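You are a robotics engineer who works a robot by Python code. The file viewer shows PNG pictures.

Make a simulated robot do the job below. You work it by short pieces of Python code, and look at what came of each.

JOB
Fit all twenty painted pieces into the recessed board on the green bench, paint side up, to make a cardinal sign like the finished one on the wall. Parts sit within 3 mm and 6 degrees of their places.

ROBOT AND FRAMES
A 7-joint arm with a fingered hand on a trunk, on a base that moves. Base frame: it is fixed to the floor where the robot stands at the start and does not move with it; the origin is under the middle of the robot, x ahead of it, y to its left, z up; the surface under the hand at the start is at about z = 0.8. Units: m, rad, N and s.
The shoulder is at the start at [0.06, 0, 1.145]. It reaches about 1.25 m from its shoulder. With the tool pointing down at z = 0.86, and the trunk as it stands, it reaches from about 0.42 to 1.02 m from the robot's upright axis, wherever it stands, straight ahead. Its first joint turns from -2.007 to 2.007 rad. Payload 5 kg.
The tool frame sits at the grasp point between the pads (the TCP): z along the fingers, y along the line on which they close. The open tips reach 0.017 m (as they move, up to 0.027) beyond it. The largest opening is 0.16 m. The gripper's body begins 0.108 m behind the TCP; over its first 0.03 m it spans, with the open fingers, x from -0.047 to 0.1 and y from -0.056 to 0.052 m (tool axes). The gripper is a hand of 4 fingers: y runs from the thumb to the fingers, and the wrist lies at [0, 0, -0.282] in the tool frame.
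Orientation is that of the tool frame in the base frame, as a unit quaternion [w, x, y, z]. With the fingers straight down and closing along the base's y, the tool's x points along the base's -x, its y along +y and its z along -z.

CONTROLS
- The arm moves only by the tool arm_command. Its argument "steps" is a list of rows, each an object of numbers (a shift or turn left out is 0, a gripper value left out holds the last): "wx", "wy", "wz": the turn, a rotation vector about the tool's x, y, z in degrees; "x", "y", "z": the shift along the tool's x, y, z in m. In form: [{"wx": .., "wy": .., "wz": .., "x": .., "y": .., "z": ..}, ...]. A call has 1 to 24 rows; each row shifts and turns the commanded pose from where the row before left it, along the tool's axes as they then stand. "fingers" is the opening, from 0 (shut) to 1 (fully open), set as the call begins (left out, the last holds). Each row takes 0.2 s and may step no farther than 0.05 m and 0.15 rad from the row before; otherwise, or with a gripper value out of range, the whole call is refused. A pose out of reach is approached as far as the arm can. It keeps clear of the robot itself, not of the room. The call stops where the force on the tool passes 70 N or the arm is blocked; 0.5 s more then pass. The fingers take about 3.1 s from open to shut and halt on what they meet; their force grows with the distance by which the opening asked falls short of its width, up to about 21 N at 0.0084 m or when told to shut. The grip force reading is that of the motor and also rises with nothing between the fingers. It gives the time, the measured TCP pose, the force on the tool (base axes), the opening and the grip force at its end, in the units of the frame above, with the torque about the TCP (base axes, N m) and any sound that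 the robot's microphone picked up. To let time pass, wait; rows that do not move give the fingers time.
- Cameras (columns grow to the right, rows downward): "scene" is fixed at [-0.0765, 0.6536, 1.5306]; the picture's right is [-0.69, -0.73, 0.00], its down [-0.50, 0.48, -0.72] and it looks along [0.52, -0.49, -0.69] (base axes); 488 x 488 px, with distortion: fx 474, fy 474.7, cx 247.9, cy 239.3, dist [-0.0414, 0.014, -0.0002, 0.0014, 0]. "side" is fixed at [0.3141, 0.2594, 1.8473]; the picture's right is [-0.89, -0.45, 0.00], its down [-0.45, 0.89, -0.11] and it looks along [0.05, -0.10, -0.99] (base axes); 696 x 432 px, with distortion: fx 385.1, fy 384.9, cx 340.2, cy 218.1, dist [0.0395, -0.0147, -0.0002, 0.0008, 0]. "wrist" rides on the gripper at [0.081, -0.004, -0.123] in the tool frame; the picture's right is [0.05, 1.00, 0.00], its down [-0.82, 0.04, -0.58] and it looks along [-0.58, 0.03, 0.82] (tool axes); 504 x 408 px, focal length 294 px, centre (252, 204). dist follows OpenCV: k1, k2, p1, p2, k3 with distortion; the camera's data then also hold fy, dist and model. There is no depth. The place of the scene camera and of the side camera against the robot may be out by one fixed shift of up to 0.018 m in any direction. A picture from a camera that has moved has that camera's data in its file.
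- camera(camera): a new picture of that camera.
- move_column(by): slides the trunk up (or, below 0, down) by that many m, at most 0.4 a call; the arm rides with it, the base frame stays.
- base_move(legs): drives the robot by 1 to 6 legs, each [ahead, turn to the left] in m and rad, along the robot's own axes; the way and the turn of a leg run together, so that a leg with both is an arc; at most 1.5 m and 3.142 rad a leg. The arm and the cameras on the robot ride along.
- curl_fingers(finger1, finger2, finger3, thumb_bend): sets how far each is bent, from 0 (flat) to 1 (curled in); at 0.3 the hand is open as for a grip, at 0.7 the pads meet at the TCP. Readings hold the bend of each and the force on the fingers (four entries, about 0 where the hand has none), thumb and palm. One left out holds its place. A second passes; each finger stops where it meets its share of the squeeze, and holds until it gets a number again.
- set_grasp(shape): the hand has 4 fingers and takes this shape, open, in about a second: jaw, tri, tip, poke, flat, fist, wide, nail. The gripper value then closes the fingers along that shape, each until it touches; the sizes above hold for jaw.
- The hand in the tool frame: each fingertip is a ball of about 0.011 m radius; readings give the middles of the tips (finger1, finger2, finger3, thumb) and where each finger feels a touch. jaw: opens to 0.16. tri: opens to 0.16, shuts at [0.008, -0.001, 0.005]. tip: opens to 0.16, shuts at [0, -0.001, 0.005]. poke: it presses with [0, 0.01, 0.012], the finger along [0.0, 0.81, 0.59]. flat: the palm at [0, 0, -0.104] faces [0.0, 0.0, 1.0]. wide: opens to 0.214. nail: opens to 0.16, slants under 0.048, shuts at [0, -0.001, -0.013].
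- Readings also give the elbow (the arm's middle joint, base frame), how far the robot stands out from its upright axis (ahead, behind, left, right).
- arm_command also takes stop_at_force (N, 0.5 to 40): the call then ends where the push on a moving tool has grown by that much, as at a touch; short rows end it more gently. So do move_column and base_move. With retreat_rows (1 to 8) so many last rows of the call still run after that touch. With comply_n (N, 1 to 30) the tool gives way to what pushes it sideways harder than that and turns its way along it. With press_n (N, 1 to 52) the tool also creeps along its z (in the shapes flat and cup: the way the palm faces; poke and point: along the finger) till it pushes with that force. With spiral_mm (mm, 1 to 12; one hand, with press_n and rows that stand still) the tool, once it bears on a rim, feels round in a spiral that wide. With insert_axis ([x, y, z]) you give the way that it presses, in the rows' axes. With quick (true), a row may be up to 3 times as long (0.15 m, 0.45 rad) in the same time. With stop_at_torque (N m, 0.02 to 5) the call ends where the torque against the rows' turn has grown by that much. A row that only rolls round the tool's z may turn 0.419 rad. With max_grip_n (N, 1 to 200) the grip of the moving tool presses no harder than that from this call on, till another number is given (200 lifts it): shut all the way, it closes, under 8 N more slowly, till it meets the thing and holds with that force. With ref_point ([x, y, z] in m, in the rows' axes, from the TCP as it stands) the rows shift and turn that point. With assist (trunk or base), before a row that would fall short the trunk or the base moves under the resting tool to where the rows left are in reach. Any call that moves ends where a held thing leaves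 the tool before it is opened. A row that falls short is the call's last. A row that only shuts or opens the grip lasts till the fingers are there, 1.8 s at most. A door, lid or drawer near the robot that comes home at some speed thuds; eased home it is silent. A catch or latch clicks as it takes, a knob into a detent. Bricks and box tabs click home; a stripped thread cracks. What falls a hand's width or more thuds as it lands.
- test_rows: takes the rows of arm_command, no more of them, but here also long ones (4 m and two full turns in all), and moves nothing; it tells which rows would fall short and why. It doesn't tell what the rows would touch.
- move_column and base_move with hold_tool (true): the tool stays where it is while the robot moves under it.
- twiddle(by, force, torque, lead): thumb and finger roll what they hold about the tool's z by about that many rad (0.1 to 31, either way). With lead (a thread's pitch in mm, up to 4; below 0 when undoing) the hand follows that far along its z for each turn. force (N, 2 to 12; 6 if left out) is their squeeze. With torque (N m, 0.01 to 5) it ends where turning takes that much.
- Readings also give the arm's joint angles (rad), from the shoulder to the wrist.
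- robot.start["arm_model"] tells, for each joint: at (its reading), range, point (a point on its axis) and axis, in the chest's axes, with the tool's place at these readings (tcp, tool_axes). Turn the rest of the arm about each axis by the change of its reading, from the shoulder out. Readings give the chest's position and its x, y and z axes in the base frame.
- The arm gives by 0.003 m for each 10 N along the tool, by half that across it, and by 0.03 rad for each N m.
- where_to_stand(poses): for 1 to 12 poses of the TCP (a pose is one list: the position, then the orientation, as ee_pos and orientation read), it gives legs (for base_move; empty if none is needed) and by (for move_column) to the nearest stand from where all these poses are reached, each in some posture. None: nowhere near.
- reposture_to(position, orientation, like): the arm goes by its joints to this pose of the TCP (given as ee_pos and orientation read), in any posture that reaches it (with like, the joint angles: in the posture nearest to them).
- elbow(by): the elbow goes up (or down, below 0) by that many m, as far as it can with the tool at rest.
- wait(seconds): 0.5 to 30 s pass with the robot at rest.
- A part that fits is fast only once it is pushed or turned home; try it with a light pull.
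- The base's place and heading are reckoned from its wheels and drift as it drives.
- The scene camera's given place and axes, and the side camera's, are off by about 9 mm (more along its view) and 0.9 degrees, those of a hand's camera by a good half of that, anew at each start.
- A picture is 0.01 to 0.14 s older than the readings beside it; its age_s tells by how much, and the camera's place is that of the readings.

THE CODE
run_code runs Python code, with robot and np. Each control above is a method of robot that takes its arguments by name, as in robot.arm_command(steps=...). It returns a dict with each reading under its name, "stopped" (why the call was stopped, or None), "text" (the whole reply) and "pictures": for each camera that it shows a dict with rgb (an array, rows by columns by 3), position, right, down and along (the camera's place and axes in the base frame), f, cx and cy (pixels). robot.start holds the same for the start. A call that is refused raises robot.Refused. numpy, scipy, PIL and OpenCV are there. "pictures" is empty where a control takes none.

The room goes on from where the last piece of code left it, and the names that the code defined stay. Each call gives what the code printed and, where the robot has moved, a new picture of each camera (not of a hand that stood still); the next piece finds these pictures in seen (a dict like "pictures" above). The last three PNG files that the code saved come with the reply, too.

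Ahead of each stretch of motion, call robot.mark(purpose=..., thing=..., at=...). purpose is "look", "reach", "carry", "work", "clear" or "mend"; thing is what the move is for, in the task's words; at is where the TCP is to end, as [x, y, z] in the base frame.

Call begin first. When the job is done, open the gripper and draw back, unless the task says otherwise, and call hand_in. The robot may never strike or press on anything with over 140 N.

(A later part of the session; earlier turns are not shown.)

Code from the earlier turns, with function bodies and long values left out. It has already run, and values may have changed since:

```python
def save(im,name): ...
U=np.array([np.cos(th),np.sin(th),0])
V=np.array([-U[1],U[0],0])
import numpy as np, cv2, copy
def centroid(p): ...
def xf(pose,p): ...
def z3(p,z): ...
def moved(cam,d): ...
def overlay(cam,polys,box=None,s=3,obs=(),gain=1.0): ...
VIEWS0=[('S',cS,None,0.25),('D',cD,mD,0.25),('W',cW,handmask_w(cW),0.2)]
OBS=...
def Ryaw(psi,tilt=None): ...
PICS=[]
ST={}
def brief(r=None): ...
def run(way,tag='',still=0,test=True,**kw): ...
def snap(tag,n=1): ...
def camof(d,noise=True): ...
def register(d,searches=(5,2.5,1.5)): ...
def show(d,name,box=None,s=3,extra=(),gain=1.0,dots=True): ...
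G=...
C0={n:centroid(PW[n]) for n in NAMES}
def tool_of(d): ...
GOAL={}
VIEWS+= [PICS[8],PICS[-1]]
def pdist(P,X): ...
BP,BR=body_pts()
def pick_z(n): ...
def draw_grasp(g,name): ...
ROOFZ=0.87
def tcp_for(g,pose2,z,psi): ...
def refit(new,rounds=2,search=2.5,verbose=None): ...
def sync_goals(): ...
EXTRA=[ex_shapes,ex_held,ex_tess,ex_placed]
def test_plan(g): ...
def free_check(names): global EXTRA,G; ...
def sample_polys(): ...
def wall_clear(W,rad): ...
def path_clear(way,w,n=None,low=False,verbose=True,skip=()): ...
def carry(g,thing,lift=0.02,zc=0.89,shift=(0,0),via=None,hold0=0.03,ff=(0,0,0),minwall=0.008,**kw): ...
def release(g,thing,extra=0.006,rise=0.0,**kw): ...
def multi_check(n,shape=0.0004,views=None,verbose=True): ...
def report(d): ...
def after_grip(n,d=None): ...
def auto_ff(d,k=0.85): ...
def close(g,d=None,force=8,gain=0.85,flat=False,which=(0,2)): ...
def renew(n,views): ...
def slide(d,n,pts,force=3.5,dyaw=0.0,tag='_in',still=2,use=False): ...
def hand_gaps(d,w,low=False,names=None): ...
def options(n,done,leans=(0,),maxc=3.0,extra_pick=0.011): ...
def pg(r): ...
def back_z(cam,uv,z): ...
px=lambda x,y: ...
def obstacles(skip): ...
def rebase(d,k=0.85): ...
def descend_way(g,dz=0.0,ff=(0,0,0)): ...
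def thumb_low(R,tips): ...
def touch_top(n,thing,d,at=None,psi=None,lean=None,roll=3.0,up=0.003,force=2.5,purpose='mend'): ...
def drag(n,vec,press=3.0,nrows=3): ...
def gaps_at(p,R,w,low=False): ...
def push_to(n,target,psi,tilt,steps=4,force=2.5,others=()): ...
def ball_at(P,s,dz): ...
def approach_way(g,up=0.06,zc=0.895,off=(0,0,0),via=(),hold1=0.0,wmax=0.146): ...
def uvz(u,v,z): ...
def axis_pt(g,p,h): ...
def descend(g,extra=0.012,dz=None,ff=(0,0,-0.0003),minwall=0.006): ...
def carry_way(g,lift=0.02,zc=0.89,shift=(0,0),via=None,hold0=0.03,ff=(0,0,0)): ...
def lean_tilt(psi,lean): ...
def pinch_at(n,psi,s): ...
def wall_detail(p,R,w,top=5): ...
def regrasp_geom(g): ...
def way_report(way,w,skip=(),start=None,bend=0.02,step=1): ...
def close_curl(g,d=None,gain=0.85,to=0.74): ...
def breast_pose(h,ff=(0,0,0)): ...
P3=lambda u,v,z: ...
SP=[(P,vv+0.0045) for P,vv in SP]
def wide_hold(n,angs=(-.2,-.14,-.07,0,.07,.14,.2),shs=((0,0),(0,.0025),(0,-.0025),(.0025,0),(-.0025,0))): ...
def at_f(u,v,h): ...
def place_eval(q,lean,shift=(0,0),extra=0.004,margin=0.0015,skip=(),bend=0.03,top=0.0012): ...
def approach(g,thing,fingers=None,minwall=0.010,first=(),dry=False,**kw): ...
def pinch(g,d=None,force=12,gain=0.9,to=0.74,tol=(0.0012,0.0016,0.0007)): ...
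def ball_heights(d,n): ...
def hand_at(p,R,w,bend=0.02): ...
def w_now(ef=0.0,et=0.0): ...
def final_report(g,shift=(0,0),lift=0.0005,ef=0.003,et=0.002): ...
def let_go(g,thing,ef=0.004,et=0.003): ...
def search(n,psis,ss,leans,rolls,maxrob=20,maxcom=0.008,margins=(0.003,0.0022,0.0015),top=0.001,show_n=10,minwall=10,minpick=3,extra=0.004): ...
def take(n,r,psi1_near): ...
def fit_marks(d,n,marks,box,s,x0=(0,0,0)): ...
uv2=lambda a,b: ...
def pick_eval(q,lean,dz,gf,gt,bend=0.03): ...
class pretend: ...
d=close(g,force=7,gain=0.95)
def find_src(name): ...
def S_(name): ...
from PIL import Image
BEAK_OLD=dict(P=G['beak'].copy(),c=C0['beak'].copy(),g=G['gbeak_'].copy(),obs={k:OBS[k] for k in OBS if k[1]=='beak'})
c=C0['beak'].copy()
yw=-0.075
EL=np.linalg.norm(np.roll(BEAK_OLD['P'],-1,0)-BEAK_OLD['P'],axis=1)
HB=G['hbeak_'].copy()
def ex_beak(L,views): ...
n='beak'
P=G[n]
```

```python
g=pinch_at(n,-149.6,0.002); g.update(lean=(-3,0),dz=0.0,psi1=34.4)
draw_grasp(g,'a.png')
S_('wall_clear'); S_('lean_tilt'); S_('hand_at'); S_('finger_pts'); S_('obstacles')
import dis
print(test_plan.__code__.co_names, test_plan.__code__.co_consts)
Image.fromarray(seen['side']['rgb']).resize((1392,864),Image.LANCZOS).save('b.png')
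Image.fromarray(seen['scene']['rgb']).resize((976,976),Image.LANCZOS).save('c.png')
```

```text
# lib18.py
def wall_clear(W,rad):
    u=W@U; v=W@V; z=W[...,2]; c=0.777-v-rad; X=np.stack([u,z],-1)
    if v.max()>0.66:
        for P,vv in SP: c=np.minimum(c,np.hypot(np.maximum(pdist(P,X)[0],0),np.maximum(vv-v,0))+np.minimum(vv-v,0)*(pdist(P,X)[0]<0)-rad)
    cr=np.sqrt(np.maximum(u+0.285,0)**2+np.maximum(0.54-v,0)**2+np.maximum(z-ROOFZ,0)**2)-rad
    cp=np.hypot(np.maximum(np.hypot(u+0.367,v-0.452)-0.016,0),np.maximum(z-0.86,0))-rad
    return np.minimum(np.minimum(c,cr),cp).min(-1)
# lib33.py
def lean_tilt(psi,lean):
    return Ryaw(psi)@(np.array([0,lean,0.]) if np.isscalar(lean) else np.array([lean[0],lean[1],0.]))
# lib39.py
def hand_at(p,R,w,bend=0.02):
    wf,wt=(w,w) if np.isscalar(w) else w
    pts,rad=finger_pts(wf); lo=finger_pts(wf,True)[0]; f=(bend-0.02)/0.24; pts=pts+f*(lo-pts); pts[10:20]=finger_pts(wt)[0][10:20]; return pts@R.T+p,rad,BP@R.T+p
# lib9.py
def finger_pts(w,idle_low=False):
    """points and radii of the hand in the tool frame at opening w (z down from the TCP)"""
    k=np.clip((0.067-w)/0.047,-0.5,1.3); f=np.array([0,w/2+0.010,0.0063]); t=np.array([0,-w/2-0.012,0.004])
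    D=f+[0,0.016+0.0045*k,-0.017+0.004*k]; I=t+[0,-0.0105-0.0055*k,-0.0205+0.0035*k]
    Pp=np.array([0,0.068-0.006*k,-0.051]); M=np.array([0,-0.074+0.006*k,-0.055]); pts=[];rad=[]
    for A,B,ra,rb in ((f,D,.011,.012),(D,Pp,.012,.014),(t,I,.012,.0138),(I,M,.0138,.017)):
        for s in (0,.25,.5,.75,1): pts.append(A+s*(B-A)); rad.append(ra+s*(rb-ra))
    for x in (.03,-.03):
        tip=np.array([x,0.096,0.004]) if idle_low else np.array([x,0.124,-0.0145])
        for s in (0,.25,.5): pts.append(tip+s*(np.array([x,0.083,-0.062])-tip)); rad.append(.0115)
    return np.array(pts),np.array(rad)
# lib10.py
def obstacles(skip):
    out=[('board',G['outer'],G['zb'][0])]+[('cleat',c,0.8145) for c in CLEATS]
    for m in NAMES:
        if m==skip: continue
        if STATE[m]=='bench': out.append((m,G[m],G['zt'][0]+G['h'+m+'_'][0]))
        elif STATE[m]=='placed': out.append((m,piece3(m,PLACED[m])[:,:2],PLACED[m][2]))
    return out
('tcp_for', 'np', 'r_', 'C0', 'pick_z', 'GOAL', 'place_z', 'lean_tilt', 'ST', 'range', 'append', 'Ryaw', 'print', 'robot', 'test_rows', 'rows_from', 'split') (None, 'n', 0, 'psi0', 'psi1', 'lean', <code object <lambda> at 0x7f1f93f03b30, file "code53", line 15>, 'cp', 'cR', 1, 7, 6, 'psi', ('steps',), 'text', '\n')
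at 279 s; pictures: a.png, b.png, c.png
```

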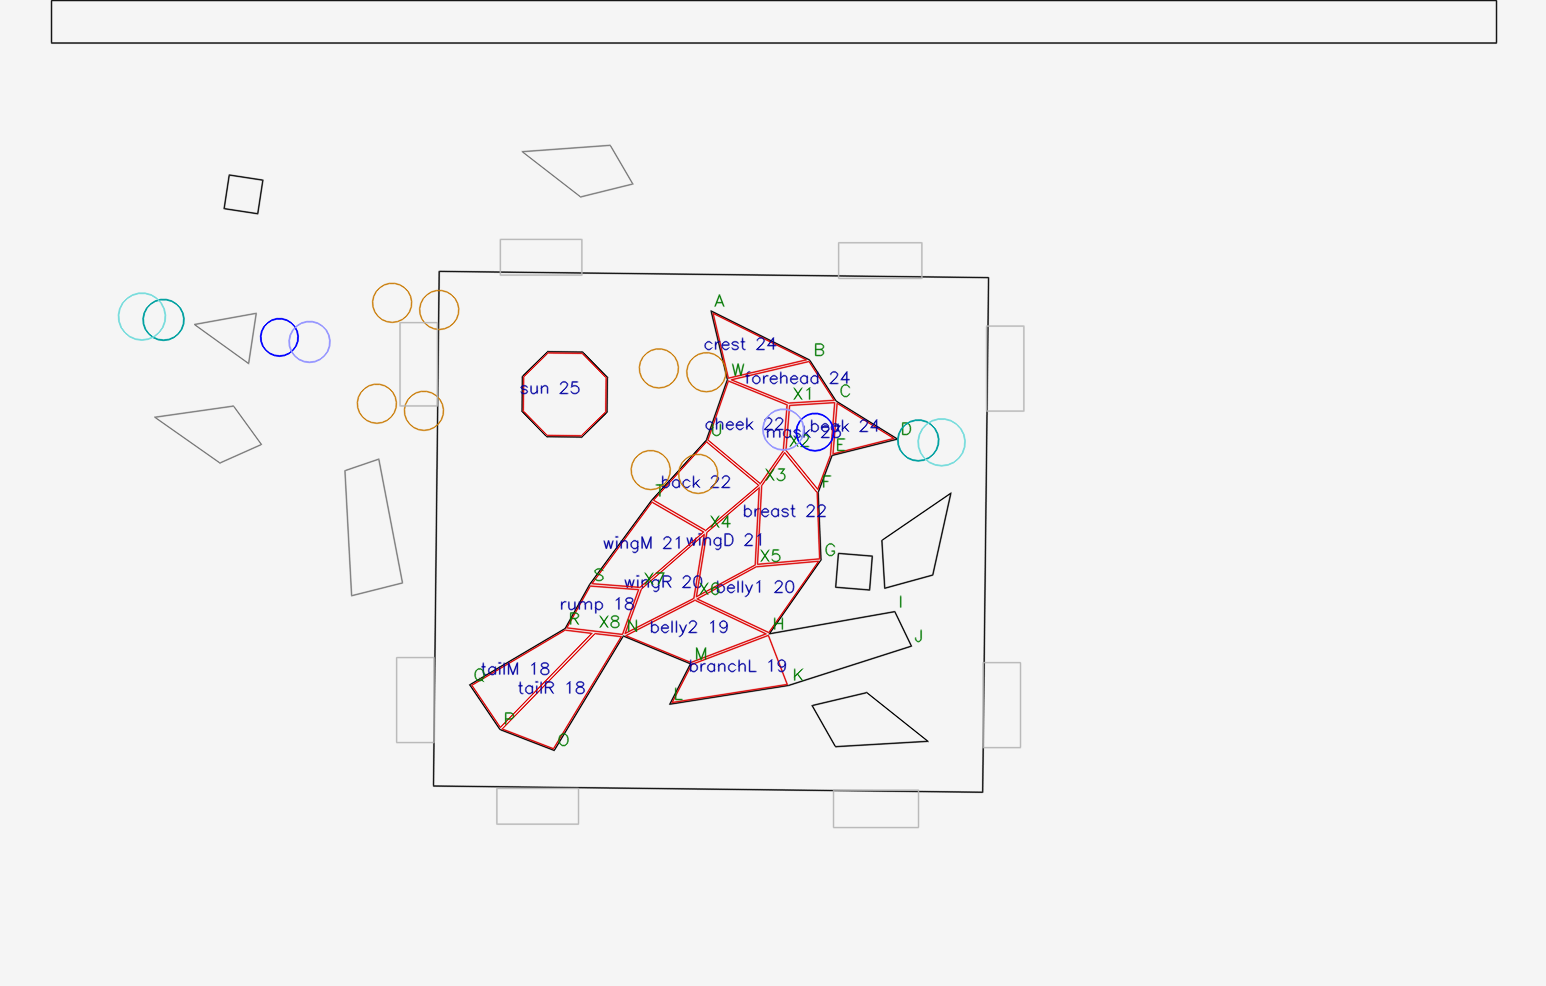

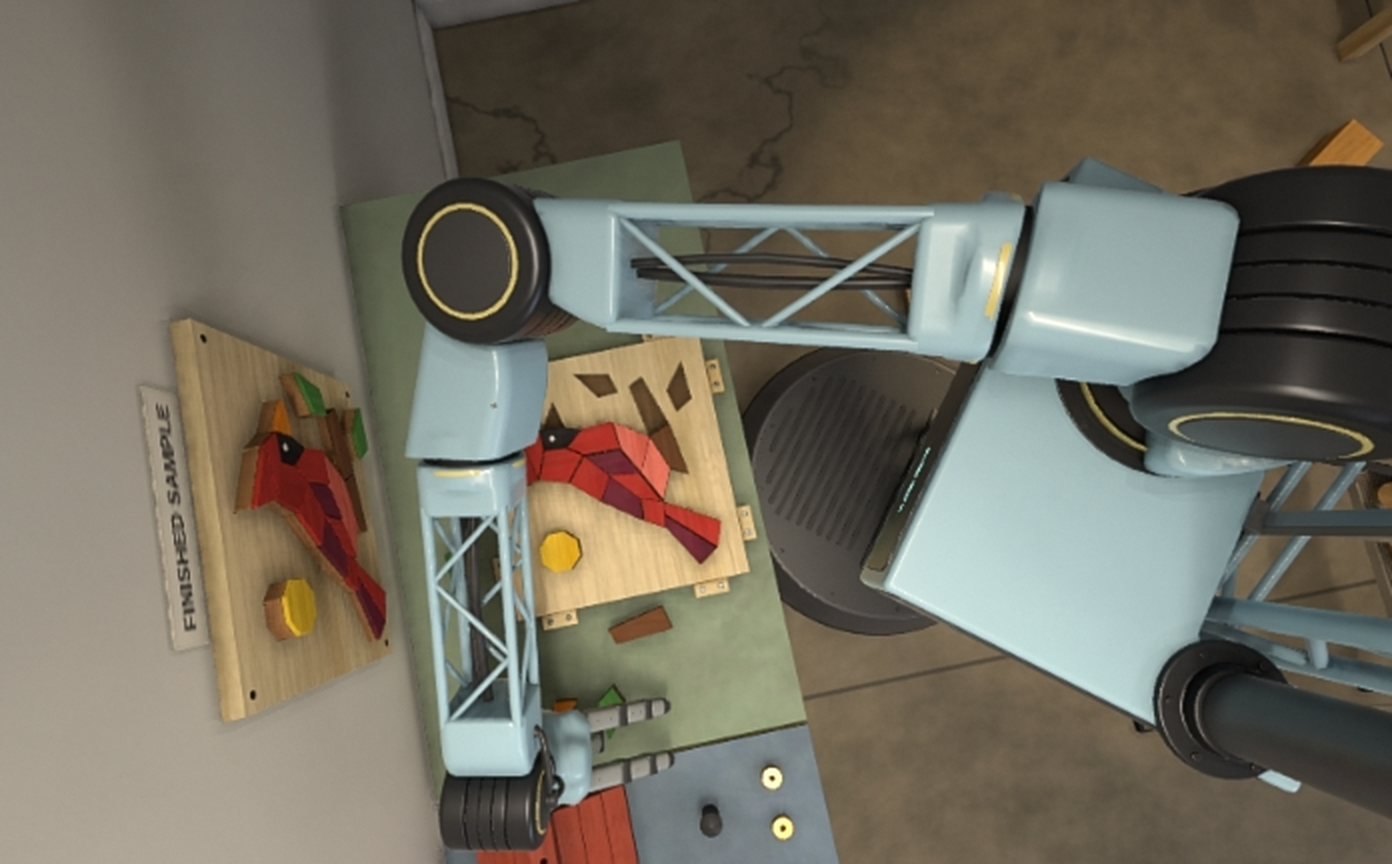

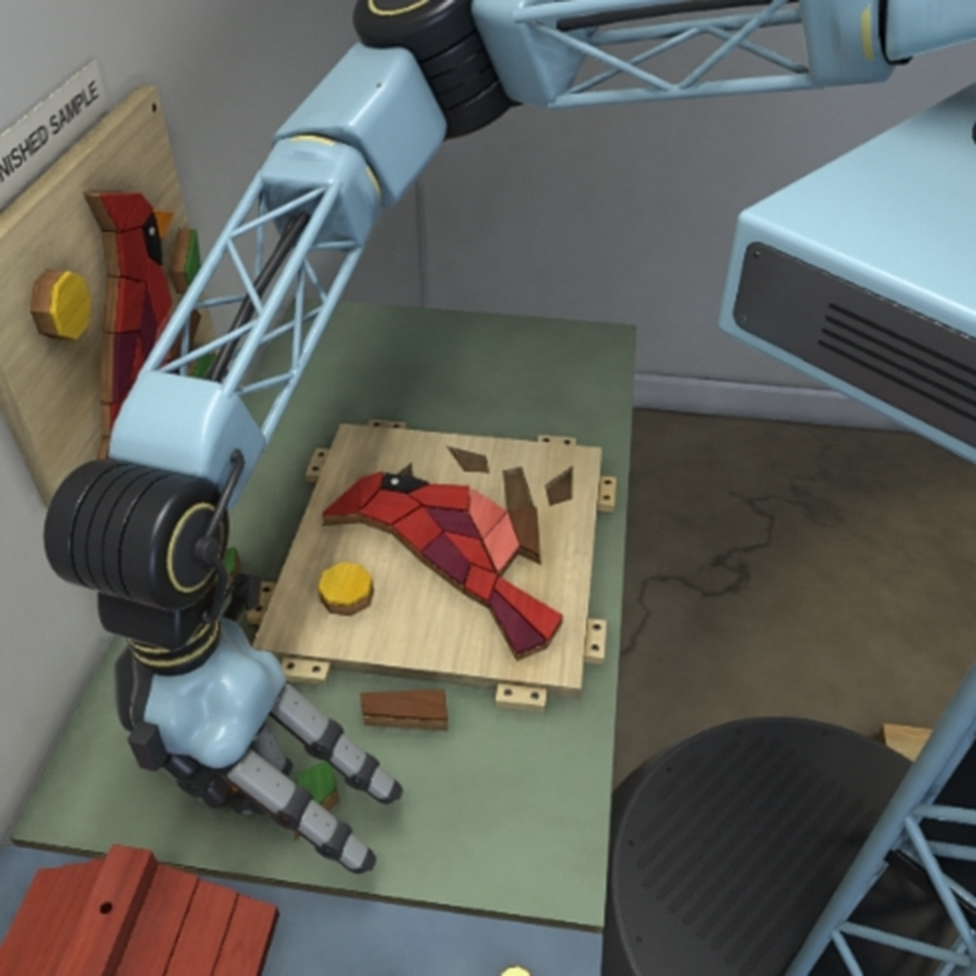

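```python
print([k for k,*_ in VIEWS0]); print(ROOFZ); print(np.round(BP,3),BR)
print([m for m in dir(d['cam']) if not m.startswith('_')])
dp=[v for v in VIEWS if v['tag']=='beak_pre'][0]
save(overlay(camof(dp),[],(60,200,440,408),3,(),1.5),'a.png')
save(overlay(camof(d),[],(100,220,400,408),4,(),1.6),'b.png')
im=seen['scene']['rgb'][400:488,0:180]; Image.fromarray(im).resize((1260,616),Image.LANCZOS).save('c.png')
```

```text
['S', 'D', 'W']
0.87
[[-0.03  -0.035 -0.115]
 [-0.03   0.    -0.115]
 [-0.03   0.042 -0.115]
 [ 0.    -0.04  -0.115]
 [ 0.     0.    -0.115]
 [ 0.     0.042 -0.115]
 [ 0.03  -0.035 -0.115]
 [ 0.03   0.    -0.115]
 [ 0.03   0.042 -0.115]
 [-0.03  -0.035 -0.14 ]
 [-0.03   0.    -0.14 ]
 [-0.03   0.042 -0.14 ]
 [ 0.    -0.04  -0.14 ]
 [ 0.     0.    -0.14 ]
 [ 0.     0.042 -0.14 ]
 [ 0.03  -0.035 -0.14 ]
 [ 0.03   0.    -0.14 ]
 [ 0.03   0.042 -0.14 ]
 [-0.03  -0.035 -0.165]
 [-0.03   0.    -0.165]
 [-0.03   0.042 -0.165]
 [ 0.    -0.04  -0.165]
 [ 0.     0.    -0.165]
 [ 0.     0.042 -0.165]
 [ 0.03  -0.035 -0.165]
 [ 0.03   0.    -0.165]
 [ 0.03   0.042 -0.165]
 [ 0.085 -0.004 -0.115]
 [ 0.085 -0.004 -0.14 ]
 [ 0.     0.    -0.2  ]
 [ 0.     0.    -0.24 ]
 [ 0.     0.    -0.28 ]
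 [ 0.     0.    -0.33 ]
 [ 0.     0.    -0.38 ]
 [-0.03   0.083 -0.062]
 [-0.03   0.06  -0.09 ]
 [ 0.     0.083 -0.062]
 [ 0.     0.06  -0.09 ]
 [ 0.03   0.083 -0.062]
 [ 0.03   0.06  -0.09 ]
 [ 0.    -0.06  -0.085]] [0.021 0.021 0.021 0.021 0.021 0.021 0.021 0.021 0.021 0.021 0.021 0.021 0.021 0.021 0.021 0.021 0.021 0.021 0.021 0.021 0.021 0.021 0.021 0.021 0.021 0.021
 0.021 0.025 0.025 0.045 0.045 0.062 0.062 0.062 0.014 0.014 0.014 0.014 0.014 0.014 0.021]
['R', 'back', 'copy', 'cx', 'cy', 'dist', 'fx', 'fy', 'img', 'pos', 'proj', 'ray']
at 279 s; pictures: a.png, b.png, c.png
```

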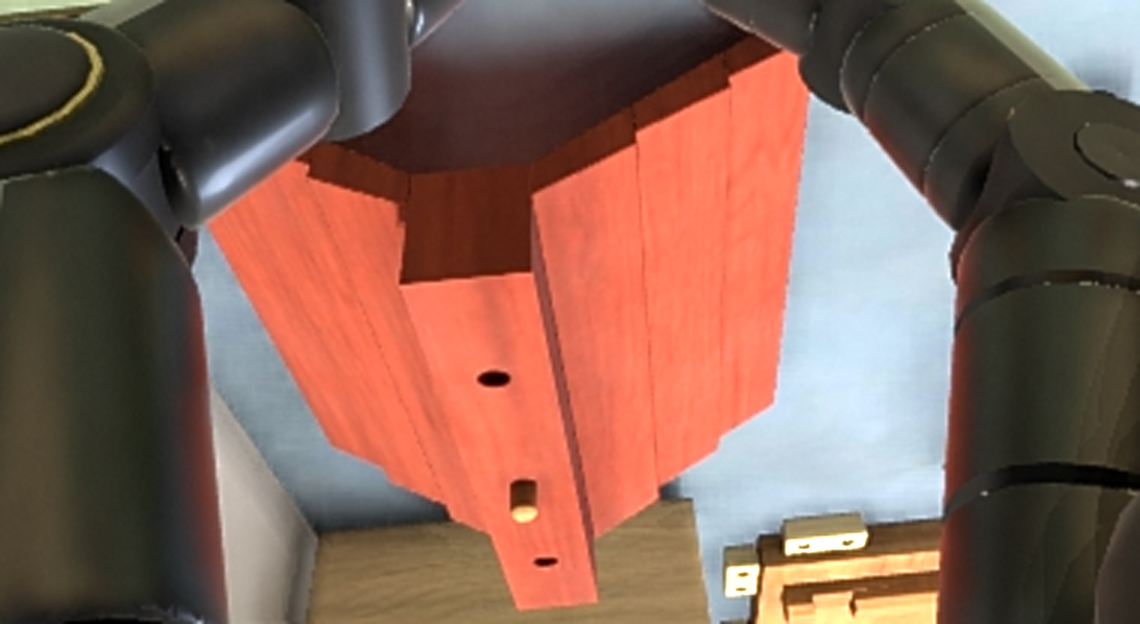

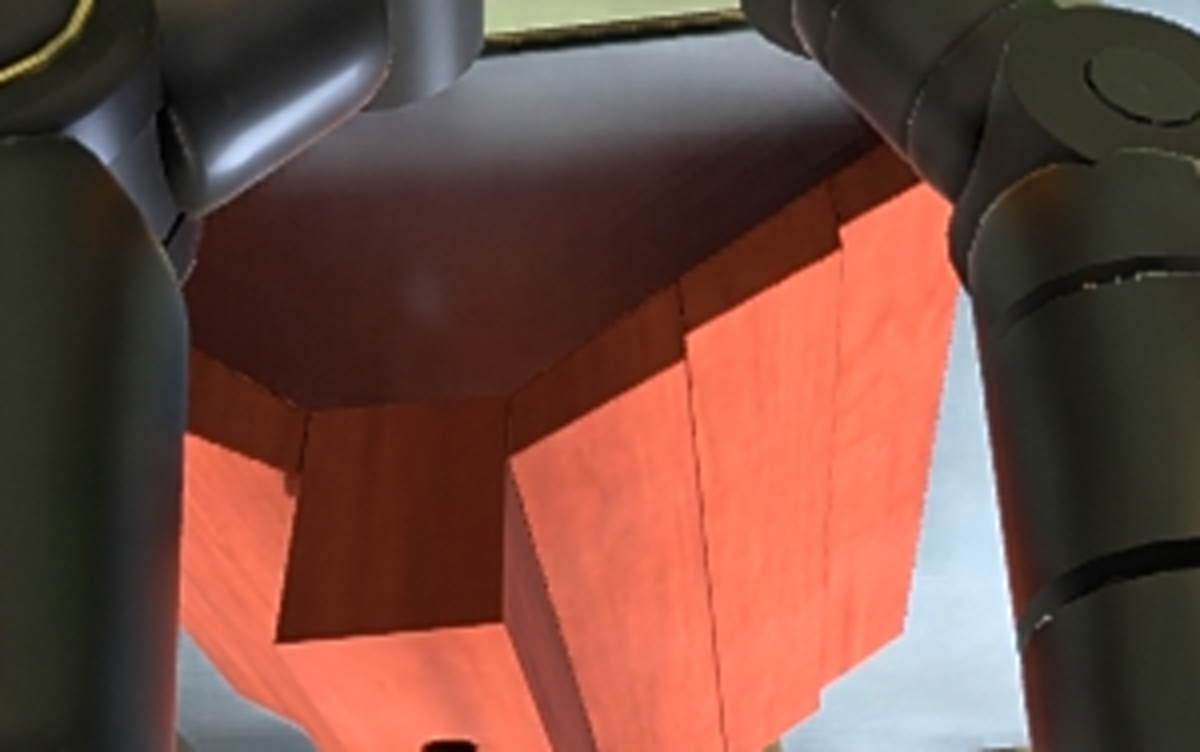

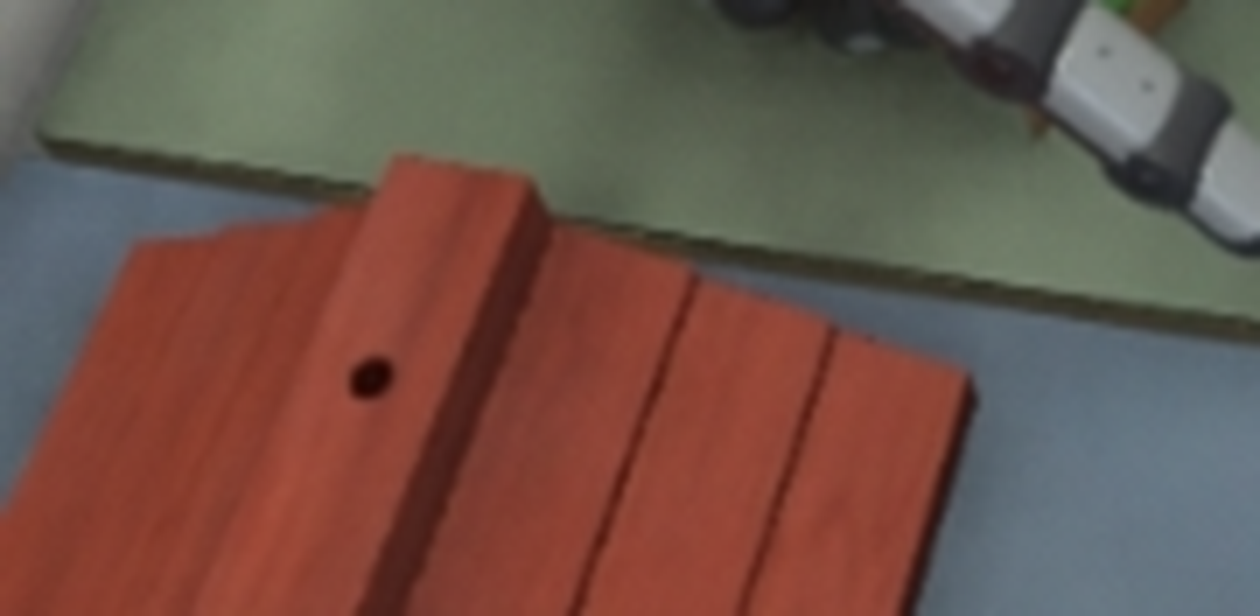

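```python
S_('uvz')
cS=moved(VIEWS0[0][1],G['S'])
def tri(obs):
    A=np.zeros((3,3)); b=np.zeros(3)
    for c,uv in obs:
        r=np.array(c.ray(np.array([uv],float))).reshape(3); r/=np.linalg.norm(r); M=np.eye(3)-np.outer(r,r); A+=M; b+=M@c.pos
    X=np.linalg.solve(A,b); return X,[np.round(c.proj(X[None])[0]-uv,1) for c,uv in obs]
fa=lambda x,y:(60+(x+.5)/3-.5,200+(y+.5)/3-.5); fb=lambda x,y:(100+(x+.5)/4-.5,220+(y+.5)/4-.5); fc=lambda x,y:((x+.5)/7-.5,400+(y+.5)/7-.5)
for nm,a,b,c in (('ridge L',(400,284),(277,642),(396,154)),('ridge R',(531,272),(503,623),(528,177)),('plank1',(636,144),(686,360),(695,275)),('plank0',(533,195),(510,460),(556,222))):
    X,e=tri([(camof(dp),fa(*a)),(camof(d),fb(*b)),(cS,fc(*c))]); print(nm,np.round([X@U,X@V,X[2]],4),e)
```

```text
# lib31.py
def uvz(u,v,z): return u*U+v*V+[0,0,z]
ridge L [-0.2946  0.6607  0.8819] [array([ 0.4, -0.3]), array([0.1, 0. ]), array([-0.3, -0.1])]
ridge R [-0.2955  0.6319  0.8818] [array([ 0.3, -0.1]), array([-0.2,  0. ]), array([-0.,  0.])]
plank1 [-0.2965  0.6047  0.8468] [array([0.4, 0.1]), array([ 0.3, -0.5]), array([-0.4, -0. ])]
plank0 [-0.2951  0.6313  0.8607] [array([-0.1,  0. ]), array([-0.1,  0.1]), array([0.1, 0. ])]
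at 279 s; pictures: none, as the robot has not moved
```

```python
ROOFP=np.array([[0.545,0.79],[0.75,0.79],[0.75,0.825],[0.662,0.864],[0.662,0.883],[0.631,0.883],[0.631,0.864],[0.545,0.825]])
def wall_clear(W,rad):
    u=W@U; v=W@V; z=W[...,2]; c=0.777-v-rad; X=np.stack([u,z],-1)
    if v.max()>0.66:
        for P,vv in SP: c=np.minimum(c,np.hypot(np.maximum(pdist(P,X)[0],0),np.maximum(vv-v,0))+np.minimum(vv-v,0)*(pdist(P,X)[0]<0)-rad)
    cr=np.hypot(np.maximum(u+0.293,0),np.maximum(pdist(ROOFP,np.stack([v,z],-1))[0],0))-rad
    cp=np.hypot(np.maximum(np.hypot(u+0.367,v-0.452)-0.016,0),np.maximum(z-0.86,0))-rad
    return np.minimum(np.minimum(c,cr),cp).min(-1)
print(pdist(ROOFP,np.array([[0.64,0.85],[0.5,0.85]]))[0])
for roll in (0,-2,-3,-4,-5):
    for top in (0,-0.001,-0.002):
        q=pinch_at(n,-149.6,0.002); e_=place_eval(q,(roll,0),top=top,margin=0.0005); print(roll,top,{k:e_[k] for k in ('zs','why','balls','wall','pick','dz')})
S_('axis_pt'); S_('grip_height'); S_('ball_heights'); S_('final_report'); S_('after_grip'); S_('way_report')
```

```text
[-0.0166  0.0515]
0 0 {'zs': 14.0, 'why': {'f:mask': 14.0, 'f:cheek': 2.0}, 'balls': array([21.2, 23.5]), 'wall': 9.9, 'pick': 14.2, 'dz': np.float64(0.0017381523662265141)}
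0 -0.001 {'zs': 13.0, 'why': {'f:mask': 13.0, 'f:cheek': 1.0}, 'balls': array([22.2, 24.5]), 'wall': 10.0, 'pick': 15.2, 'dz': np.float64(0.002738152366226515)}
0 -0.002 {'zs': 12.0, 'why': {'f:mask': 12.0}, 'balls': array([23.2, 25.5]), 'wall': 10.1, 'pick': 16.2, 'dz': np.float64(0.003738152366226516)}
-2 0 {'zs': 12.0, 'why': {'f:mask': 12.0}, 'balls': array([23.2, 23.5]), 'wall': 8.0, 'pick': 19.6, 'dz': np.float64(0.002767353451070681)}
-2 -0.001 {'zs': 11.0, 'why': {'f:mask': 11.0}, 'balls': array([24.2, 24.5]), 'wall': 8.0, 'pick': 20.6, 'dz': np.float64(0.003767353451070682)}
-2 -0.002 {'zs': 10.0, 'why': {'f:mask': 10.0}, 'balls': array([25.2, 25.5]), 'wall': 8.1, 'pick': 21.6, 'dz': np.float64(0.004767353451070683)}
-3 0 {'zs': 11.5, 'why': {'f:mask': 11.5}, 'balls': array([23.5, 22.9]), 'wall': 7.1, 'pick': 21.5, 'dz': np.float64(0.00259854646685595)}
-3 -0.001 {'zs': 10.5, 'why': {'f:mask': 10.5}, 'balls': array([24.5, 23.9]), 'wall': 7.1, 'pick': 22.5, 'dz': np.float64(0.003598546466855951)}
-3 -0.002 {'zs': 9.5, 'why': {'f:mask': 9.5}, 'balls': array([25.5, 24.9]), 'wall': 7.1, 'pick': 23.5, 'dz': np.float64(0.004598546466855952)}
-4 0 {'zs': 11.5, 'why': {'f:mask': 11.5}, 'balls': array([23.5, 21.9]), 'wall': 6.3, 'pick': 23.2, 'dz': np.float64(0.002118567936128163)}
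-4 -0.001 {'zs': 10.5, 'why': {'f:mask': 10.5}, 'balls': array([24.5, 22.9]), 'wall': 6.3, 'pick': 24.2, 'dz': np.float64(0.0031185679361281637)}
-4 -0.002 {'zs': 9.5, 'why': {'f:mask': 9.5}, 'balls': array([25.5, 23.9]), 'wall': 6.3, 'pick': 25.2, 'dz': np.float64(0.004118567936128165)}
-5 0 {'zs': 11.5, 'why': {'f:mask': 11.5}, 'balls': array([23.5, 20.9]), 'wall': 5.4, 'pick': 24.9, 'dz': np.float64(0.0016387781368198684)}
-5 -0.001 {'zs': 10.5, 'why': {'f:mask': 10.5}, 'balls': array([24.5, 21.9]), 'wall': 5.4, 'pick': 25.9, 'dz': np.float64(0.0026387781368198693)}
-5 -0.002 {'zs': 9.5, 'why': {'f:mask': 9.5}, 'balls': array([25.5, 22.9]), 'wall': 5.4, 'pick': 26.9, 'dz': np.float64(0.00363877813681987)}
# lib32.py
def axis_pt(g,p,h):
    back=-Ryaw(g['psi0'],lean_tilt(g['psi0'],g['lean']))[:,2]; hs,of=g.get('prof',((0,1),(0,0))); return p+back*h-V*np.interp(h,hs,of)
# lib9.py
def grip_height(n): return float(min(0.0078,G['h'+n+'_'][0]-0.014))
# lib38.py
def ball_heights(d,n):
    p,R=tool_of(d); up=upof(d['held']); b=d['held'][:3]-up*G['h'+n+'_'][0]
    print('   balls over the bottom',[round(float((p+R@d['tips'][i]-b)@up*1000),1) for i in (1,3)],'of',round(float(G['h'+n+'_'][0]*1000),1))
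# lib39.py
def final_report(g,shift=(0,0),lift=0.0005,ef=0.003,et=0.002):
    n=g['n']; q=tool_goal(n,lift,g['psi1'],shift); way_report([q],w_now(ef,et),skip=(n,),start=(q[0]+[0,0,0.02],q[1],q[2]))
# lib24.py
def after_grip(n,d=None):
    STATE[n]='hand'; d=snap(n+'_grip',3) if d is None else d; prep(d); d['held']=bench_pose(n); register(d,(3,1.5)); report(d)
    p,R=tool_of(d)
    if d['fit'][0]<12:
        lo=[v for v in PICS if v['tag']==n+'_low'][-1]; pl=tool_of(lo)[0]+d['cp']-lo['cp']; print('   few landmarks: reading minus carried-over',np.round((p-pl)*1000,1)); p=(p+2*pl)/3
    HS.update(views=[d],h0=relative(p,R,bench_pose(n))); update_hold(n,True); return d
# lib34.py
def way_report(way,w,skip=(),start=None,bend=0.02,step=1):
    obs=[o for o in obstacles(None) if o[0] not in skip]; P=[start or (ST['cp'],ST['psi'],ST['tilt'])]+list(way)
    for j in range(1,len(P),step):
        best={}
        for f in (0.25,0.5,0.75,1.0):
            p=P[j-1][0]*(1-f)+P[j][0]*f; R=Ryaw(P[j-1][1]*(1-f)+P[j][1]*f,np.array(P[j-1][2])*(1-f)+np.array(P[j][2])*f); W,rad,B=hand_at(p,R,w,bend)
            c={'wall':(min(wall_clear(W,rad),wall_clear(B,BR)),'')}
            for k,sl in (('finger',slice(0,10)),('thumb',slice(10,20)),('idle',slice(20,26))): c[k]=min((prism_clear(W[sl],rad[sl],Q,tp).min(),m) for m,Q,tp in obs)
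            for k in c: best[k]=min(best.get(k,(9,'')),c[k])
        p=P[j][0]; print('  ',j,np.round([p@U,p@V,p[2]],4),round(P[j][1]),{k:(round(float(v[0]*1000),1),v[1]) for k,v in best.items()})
at 279 s; pictures: none, as the robot has not moved
```

```python
def tip_pinch(psi):
    dv=np.array([np.cos(np.radians(psi+90)),np.sin(np.radians(psi+90))]); nv=np.array([-dv[1],dv[0]]); return pinch_at('beak',psi,float((G['beak'][2]-centroid(G['beak']))@nv))
for psi in (-143,-145,-147,-149.6,-152,-155):
    q=tip_pinch(psi); e_=place_eval(q,(-4.5,0),top=-0.0018,margin=0.0005); print(psi,'s %.1f w %.1f al %.1f com %.1f'%(q['s']*1000,q['w']*1000,q['al'],q['com']*1000),{k:e_[k] for k in ('zs','why','balls','wall','pick','psi1')})
g=tip_pinch(-147.0); e_=place_eval(g,(-4.5,0),top=-0.0018,margin=0.0005); g.update(lean=(-4.5,0),dz=e_['dz'],psi1=e_['psi1']); regrasp_geom(g); print(g)
test_plan(g)
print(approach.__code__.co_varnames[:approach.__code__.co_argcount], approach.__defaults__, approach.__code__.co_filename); S_('approach')
```

```text
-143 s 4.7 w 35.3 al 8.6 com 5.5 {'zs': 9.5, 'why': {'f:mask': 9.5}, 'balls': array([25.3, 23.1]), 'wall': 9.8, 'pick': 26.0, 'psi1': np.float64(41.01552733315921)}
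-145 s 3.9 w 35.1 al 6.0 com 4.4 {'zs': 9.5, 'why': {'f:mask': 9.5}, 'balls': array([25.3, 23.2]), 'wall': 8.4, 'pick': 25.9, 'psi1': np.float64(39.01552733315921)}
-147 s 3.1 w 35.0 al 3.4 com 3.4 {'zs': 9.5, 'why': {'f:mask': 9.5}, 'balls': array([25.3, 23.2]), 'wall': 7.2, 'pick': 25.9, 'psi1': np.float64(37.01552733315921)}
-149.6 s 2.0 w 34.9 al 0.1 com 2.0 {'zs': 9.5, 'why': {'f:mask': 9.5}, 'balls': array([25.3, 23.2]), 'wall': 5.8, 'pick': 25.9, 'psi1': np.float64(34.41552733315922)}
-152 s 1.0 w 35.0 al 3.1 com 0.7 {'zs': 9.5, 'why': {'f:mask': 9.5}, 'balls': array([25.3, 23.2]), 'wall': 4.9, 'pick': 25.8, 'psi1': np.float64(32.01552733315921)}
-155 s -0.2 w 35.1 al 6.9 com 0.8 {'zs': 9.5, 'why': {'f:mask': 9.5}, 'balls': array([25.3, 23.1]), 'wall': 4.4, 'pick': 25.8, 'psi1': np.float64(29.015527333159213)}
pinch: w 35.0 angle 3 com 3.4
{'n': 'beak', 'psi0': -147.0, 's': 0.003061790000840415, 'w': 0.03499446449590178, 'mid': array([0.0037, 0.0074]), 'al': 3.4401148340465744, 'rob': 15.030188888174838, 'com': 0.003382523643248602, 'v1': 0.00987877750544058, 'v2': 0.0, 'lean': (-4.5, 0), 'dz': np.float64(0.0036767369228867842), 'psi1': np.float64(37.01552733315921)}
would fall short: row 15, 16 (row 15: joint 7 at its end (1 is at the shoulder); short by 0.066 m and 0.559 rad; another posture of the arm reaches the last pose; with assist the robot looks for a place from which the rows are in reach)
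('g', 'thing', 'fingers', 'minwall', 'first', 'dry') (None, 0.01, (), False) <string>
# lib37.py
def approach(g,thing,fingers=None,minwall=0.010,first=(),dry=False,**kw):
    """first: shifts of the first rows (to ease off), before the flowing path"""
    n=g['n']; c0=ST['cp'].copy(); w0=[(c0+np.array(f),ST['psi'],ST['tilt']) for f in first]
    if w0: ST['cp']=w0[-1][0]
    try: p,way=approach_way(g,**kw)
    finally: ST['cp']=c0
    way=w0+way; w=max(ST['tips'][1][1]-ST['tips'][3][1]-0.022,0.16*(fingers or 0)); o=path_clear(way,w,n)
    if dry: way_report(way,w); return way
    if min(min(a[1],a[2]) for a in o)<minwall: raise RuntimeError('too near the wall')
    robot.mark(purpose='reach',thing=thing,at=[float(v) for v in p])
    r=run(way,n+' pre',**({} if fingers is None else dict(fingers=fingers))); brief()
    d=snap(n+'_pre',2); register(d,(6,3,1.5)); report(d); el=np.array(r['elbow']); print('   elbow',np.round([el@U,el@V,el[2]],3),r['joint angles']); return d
at 279 s; pictures: scene, wrist, side
```

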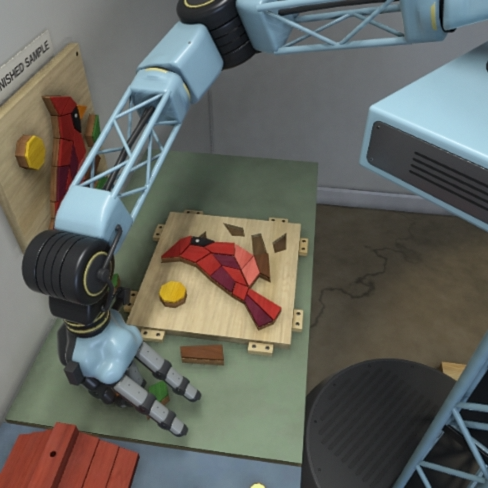

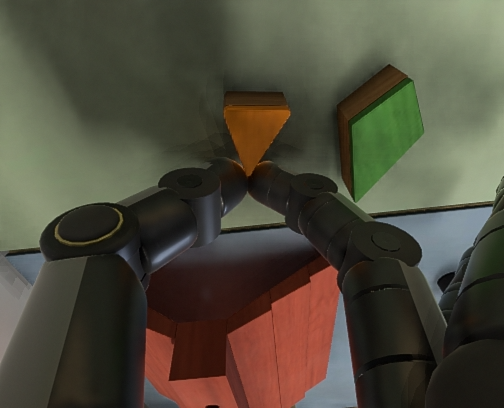

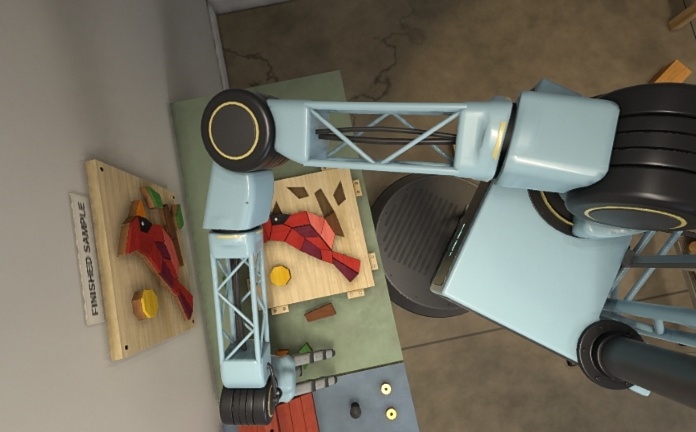

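```python
g['psi1']=e_['psi1']-360; test_plan(g)
for p1 in (-300,-310,-316,-320,-330):
    q=dict(g,psi1=p1); print(p1,end=' '); test_plan(q)
print([ (v['tag'],) for v in PICS[-8:]])
```

```text
every row is in reach
-300 every row is in reach
-310 every row is in reach
-316 every row is in reach
-320 every row is in reach
-330 every row is in reach
[('mask_hover',), ('mask_near',), ('mask_in',), ('mask_free',), ('mask_free2',), ('beak_pre',), ('beak_low',), ('beak_slid',)]
at 279 s; pictures: scene, wrist, side
```

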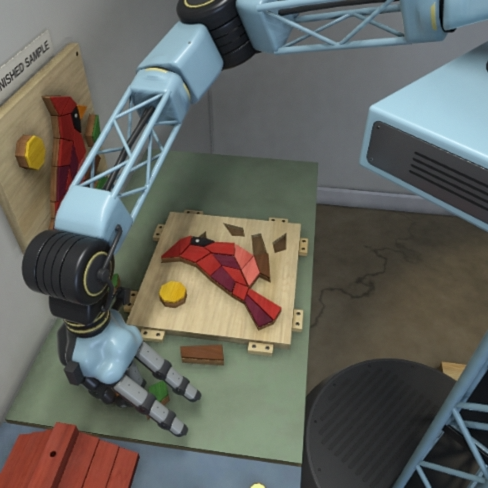

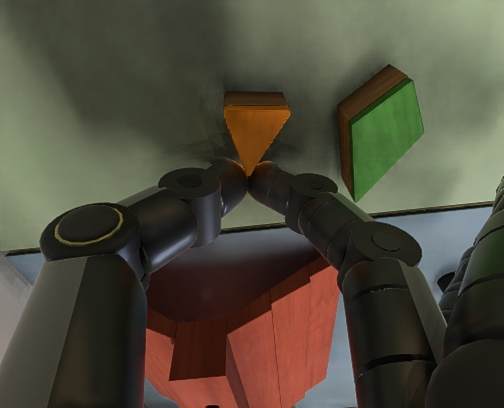

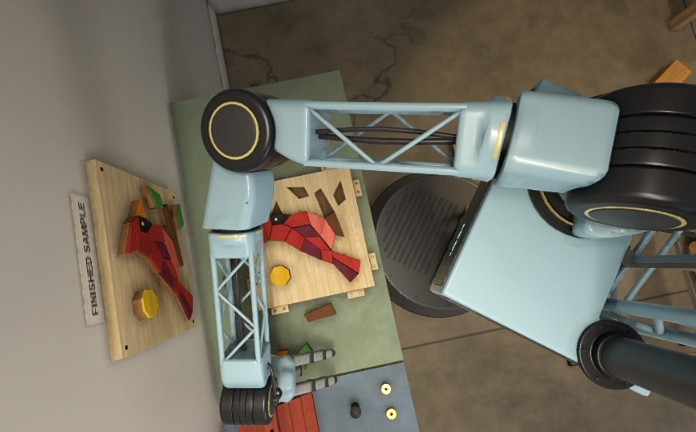

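```python
import copy as _c
ST_bak=_c.deepcopy({k:ST[k] for k in ('cp','psi','tilt','cR')})
pv,Rv=tool_of(d); print('vision - commanded',np.round((pv-ST['cp'])*1000,1))
rebase(d)
away=-Ryaw(ST['psi'])[:,0]; print(away@U,away@V)
way=approach(g,'beak',fingers=(g['w']+0.012)/0.16,first=[away*0.002+[0,0,0.008]],up=0.048,zc=0.872,dry=True)
```

```text
vision - commanded [-0.9 -0.7  1.2]
-0.986802074720592 0.16193105115182638
   path of 15 rows, opening 47: fingers-wall 25 (row 14), body-wall 58 (row 15), things 12.6 (leafL, row 2)
   1 [-0.2213  0.6091  0.8357] -240 {'wall': (52.0, ''), 'finger': (1.2, 'leafL'), 'thumb': (21.5, 'beak'), 'idle': (37.7, 'leafL')}
   2 [-0.2208  0.609   0.8542] -240 {'wall': (54.1, ''), 'finger': (9.2, 'leafL'), 'thumb': (23.4, 'beak'), 'idle': (45.5, 'leafL')}
   3 [-0.2172  0.6088  0.8709] -237 {'wall': (58.1, ''), 'finger': (22.7, 'leafL'), 'thumb': (32.1, 'beak'), 'idle': (57.1, 'leafL')}
   4 [-0.2165  0.6088  0.8725] -229 {'wall': (61.9, ''), 'finger': (33.3, 'leafL'), 'thumb': (41.6, 'beak'), 'idle': (66.0, 'leafL')}
   5 [-0.2155  0.6088  0.8739] -221 {'wall': (56.0, ''), 'finger': (34.1, 'leafL'), 'thumb': (43.5, 'beak'), 'idle': (67.4, 'leafL')}
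   6 [-0.2145  0.6087  0.8752] -213 {'wall': (50.0, ''), 'finger': (35.1, 'leafL'), 'thumb': (44.8, 'beak'), 'idle': (61.8, 'branchR')}
   7 [-0.2132  0.6086  0.8764] -205 {'wall': (44.5, ''), 'finger': (36.3, 'leafL'), 'thumb': (45.6, 'beak'), 'idle': (60.2, 'branchR')}
   8 [-0.2118  0.6085  0.8773] -197 {'wall': (39.6, ''), 'finger': (37.2, 'beak'), 'thumb': (46.1, 'beak'), 'idle': (60.3, 'branchR')}
   9 [-0.2103  0.6085  0.8781] -189 {'wall': (35.4, ''), 'finger': (37.2, 'beak'), 'thumb': (45.9, 'beak'), 'idle': (61.8, 'branchR')}
   10 [-0.2088  0.6084  0.8789] -181 {'wall': (31.8, ''), 'finger': (37.4, 'beak'), 'thumb': (45.5, 'beak'), 'idle': (64.4, 'branchR')}
   11 [-0.2072  0.6083  0.8795] -173 {'wall': (29.0, ''), 'finger': (38.4, 'beak'), 'thumb': (44.8, 'beak'), 'idle': (65.3, 'branchR')}
   12 [-0.2056  0.6082  0.88  ] -165 {'wall': (27.0, ''), 'finger': (39.6, 'beak'), 'thumb': (43.9, 'beak'), 'idle': (67.0, 'branchR')}
   13 [-0.2039  0.6081  0.88  ] -157 {'wall': (25.9, ''), 'finger': (40.8, 'beak'), 'thumb': (42.6, 'beak'), 'idle': (69.0, 'branchR')}
   14 [-0.2031  0.6081  0.879 ] -151 {'wall': (25.5, ''), 'finger': (41.0, 'beak'), 'thumb': (40.9, 'beak'), 'idle': (73.4, 'branchR')}
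   15 [-0.203   0.6081  0.8783] -147 {'wall': (25.6, ''), 'finger': (40.5, 'beak'), 'thumb': (40.0, 'beak'), 'idle': (73.9, 'board')}
at 279 s; pictures: none, as the robot has not moved
```

```python
p=tcp_for(g,np.r_[C0[n],0],pick_z(n)+g['dz'],g['psi0'])
robot.mark(purpose='mend',thing='orange beak piece',at=[float(v) for v in p])
r=run(way,n+' pre2',fingers=(g['w']+0.012)/0.16); brief()
d=snap(n+'_pre',2); register(d,(6,3,1.5)); report(d)
L=refit([d],rounds=2,search=3); print(G['beak'],GOAL['beak']); show(d,'a.png',s=2)
```

```text
t 282.2 p [0.3456, 0.5405, 0.8766] yaw -146.7 err mm [ 0.8  0.  -1.7] deg [0.29 0.47 0.24] F [-0.4, 0.4, 0.1] w 0.0467 ff [0.1, 0.0, 0.1, 0.0, 0.0, 0.0] tips [-0.0004  0.0344  0.0074] [ 0.0006 -0.0353  0.0045] q7 -0.009  
beak_pre view 36 0.38 dn [-0.5  0.4  0.1  0.1  1.9 -0.8] | vis-cmd [ 0.2 -1.2 -0.6] [0.18 0.3  0.24]
he [ 0.0004  0.0035  0.0036  0.0029  0.0042 -0.0016] [0.0001 0.0001 0.0002 0.0003 0.0004 0.0004]
zt [0.801] zb [0.8173] dep [0.0059] tp [0.0045] bias [0.1463]
beak_pre [-0.3  0.3  0.1 -0.4  1.5 -1. ] 48 0.48
gaps [0.0007] [0.0001] worst shape [(1.2, 'bird'), (1.3, 'wingR'), (1.4, 'breast'), (1.6, 'cheek')]
[[0.34   0.5121]
 [0.3659 0.5272]
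 [0.3379 0.5513]] [0.5376 0.2107 3.2139]
at 282 s; pictures: scene, wrist, side, a.png
```

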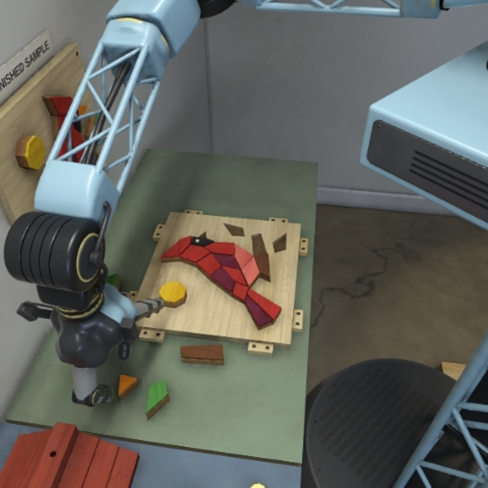

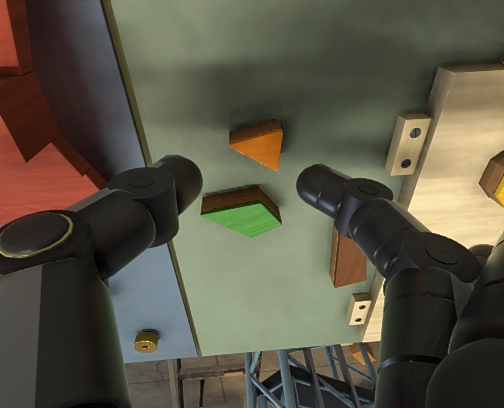

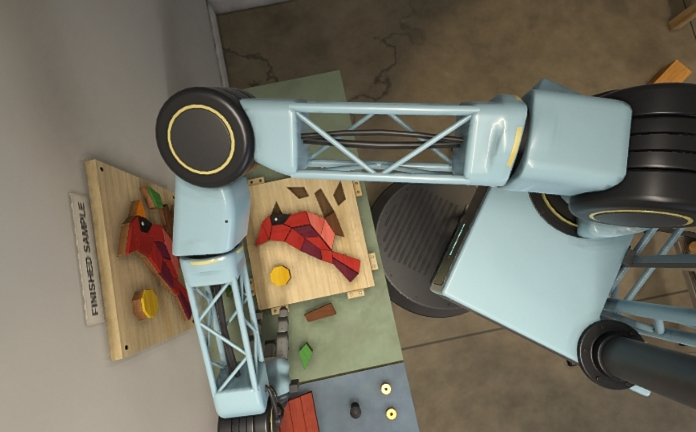

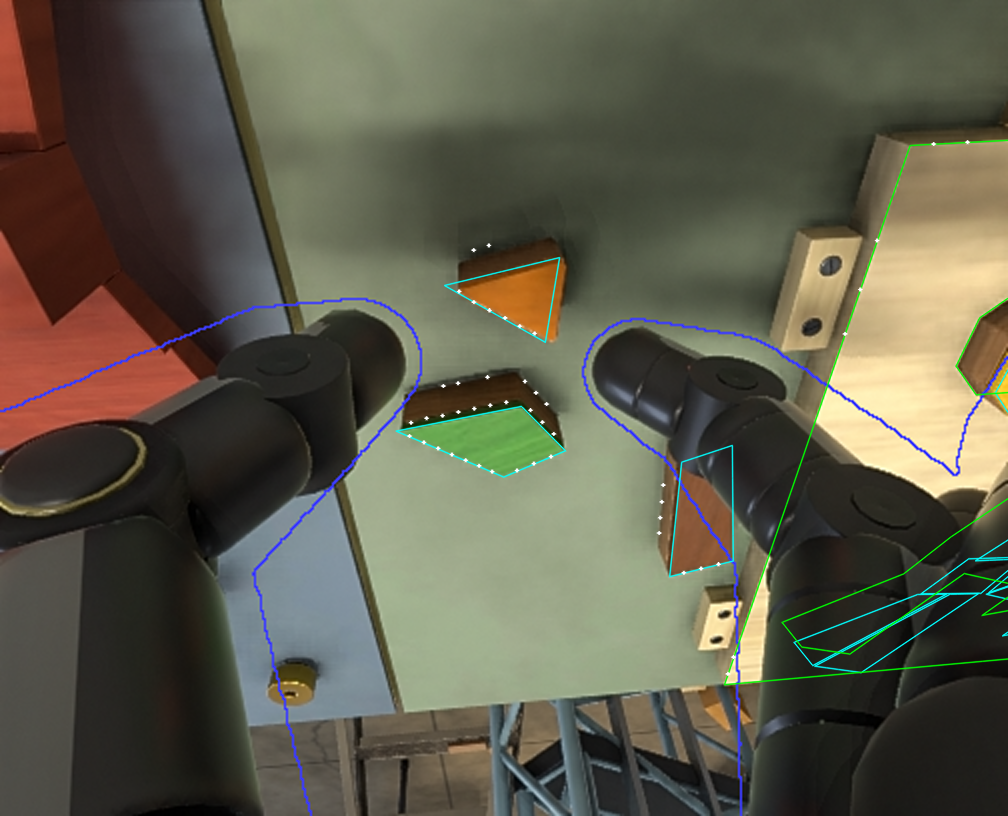

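```python
S_('fit_marks'); S_('fit_piece'); S_('bench_pose')
save(overlay(camof(d),[(z3(G[n],G['zt'][0]+G['hbeak_'][0]),(0,255,255)),(z3(G[n],G['zt'][0]),(255,255,0))],(205,105,305,185),10,(),1.8),'a.png')
save(overlay(camof(d),[],(205,105,305,185),10,(),1.8),'b.png')
```

```text
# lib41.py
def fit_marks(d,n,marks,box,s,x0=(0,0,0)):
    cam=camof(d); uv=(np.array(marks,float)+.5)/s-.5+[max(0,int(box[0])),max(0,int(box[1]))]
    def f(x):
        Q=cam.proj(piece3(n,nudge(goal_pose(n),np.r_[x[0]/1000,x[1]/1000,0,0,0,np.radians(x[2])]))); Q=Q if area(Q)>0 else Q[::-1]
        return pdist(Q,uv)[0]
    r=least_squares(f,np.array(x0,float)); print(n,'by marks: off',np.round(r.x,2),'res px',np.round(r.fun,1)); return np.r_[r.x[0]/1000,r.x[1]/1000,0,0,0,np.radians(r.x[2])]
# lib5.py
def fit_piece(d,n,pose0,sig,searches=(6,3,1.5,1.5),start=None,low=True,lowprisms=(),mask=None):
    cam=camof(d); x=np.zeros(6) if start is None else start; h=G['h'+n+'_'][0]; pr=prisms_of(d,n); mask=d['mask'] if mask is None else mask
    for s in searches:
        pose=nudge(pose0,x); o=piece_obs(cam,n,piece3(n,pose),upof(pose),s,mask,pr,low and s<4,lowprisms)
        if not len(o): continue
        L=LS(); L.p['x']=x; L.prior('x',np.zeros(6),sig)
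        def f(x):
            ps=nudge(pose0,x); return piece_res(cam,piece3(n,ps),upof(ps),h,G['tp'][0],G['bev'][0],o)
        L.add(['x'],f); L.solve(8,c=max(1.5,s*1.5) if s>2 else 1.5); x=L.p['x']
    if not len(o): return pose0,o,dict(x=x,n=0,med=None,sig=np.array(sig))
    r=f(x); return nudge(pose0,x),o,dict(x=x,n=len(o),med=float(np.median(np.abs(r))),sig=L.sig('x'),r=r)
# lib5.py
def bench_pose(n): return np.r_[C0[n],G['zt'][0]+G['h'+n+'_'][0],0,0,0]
at 282 s; pictures: a.png, b.png
```

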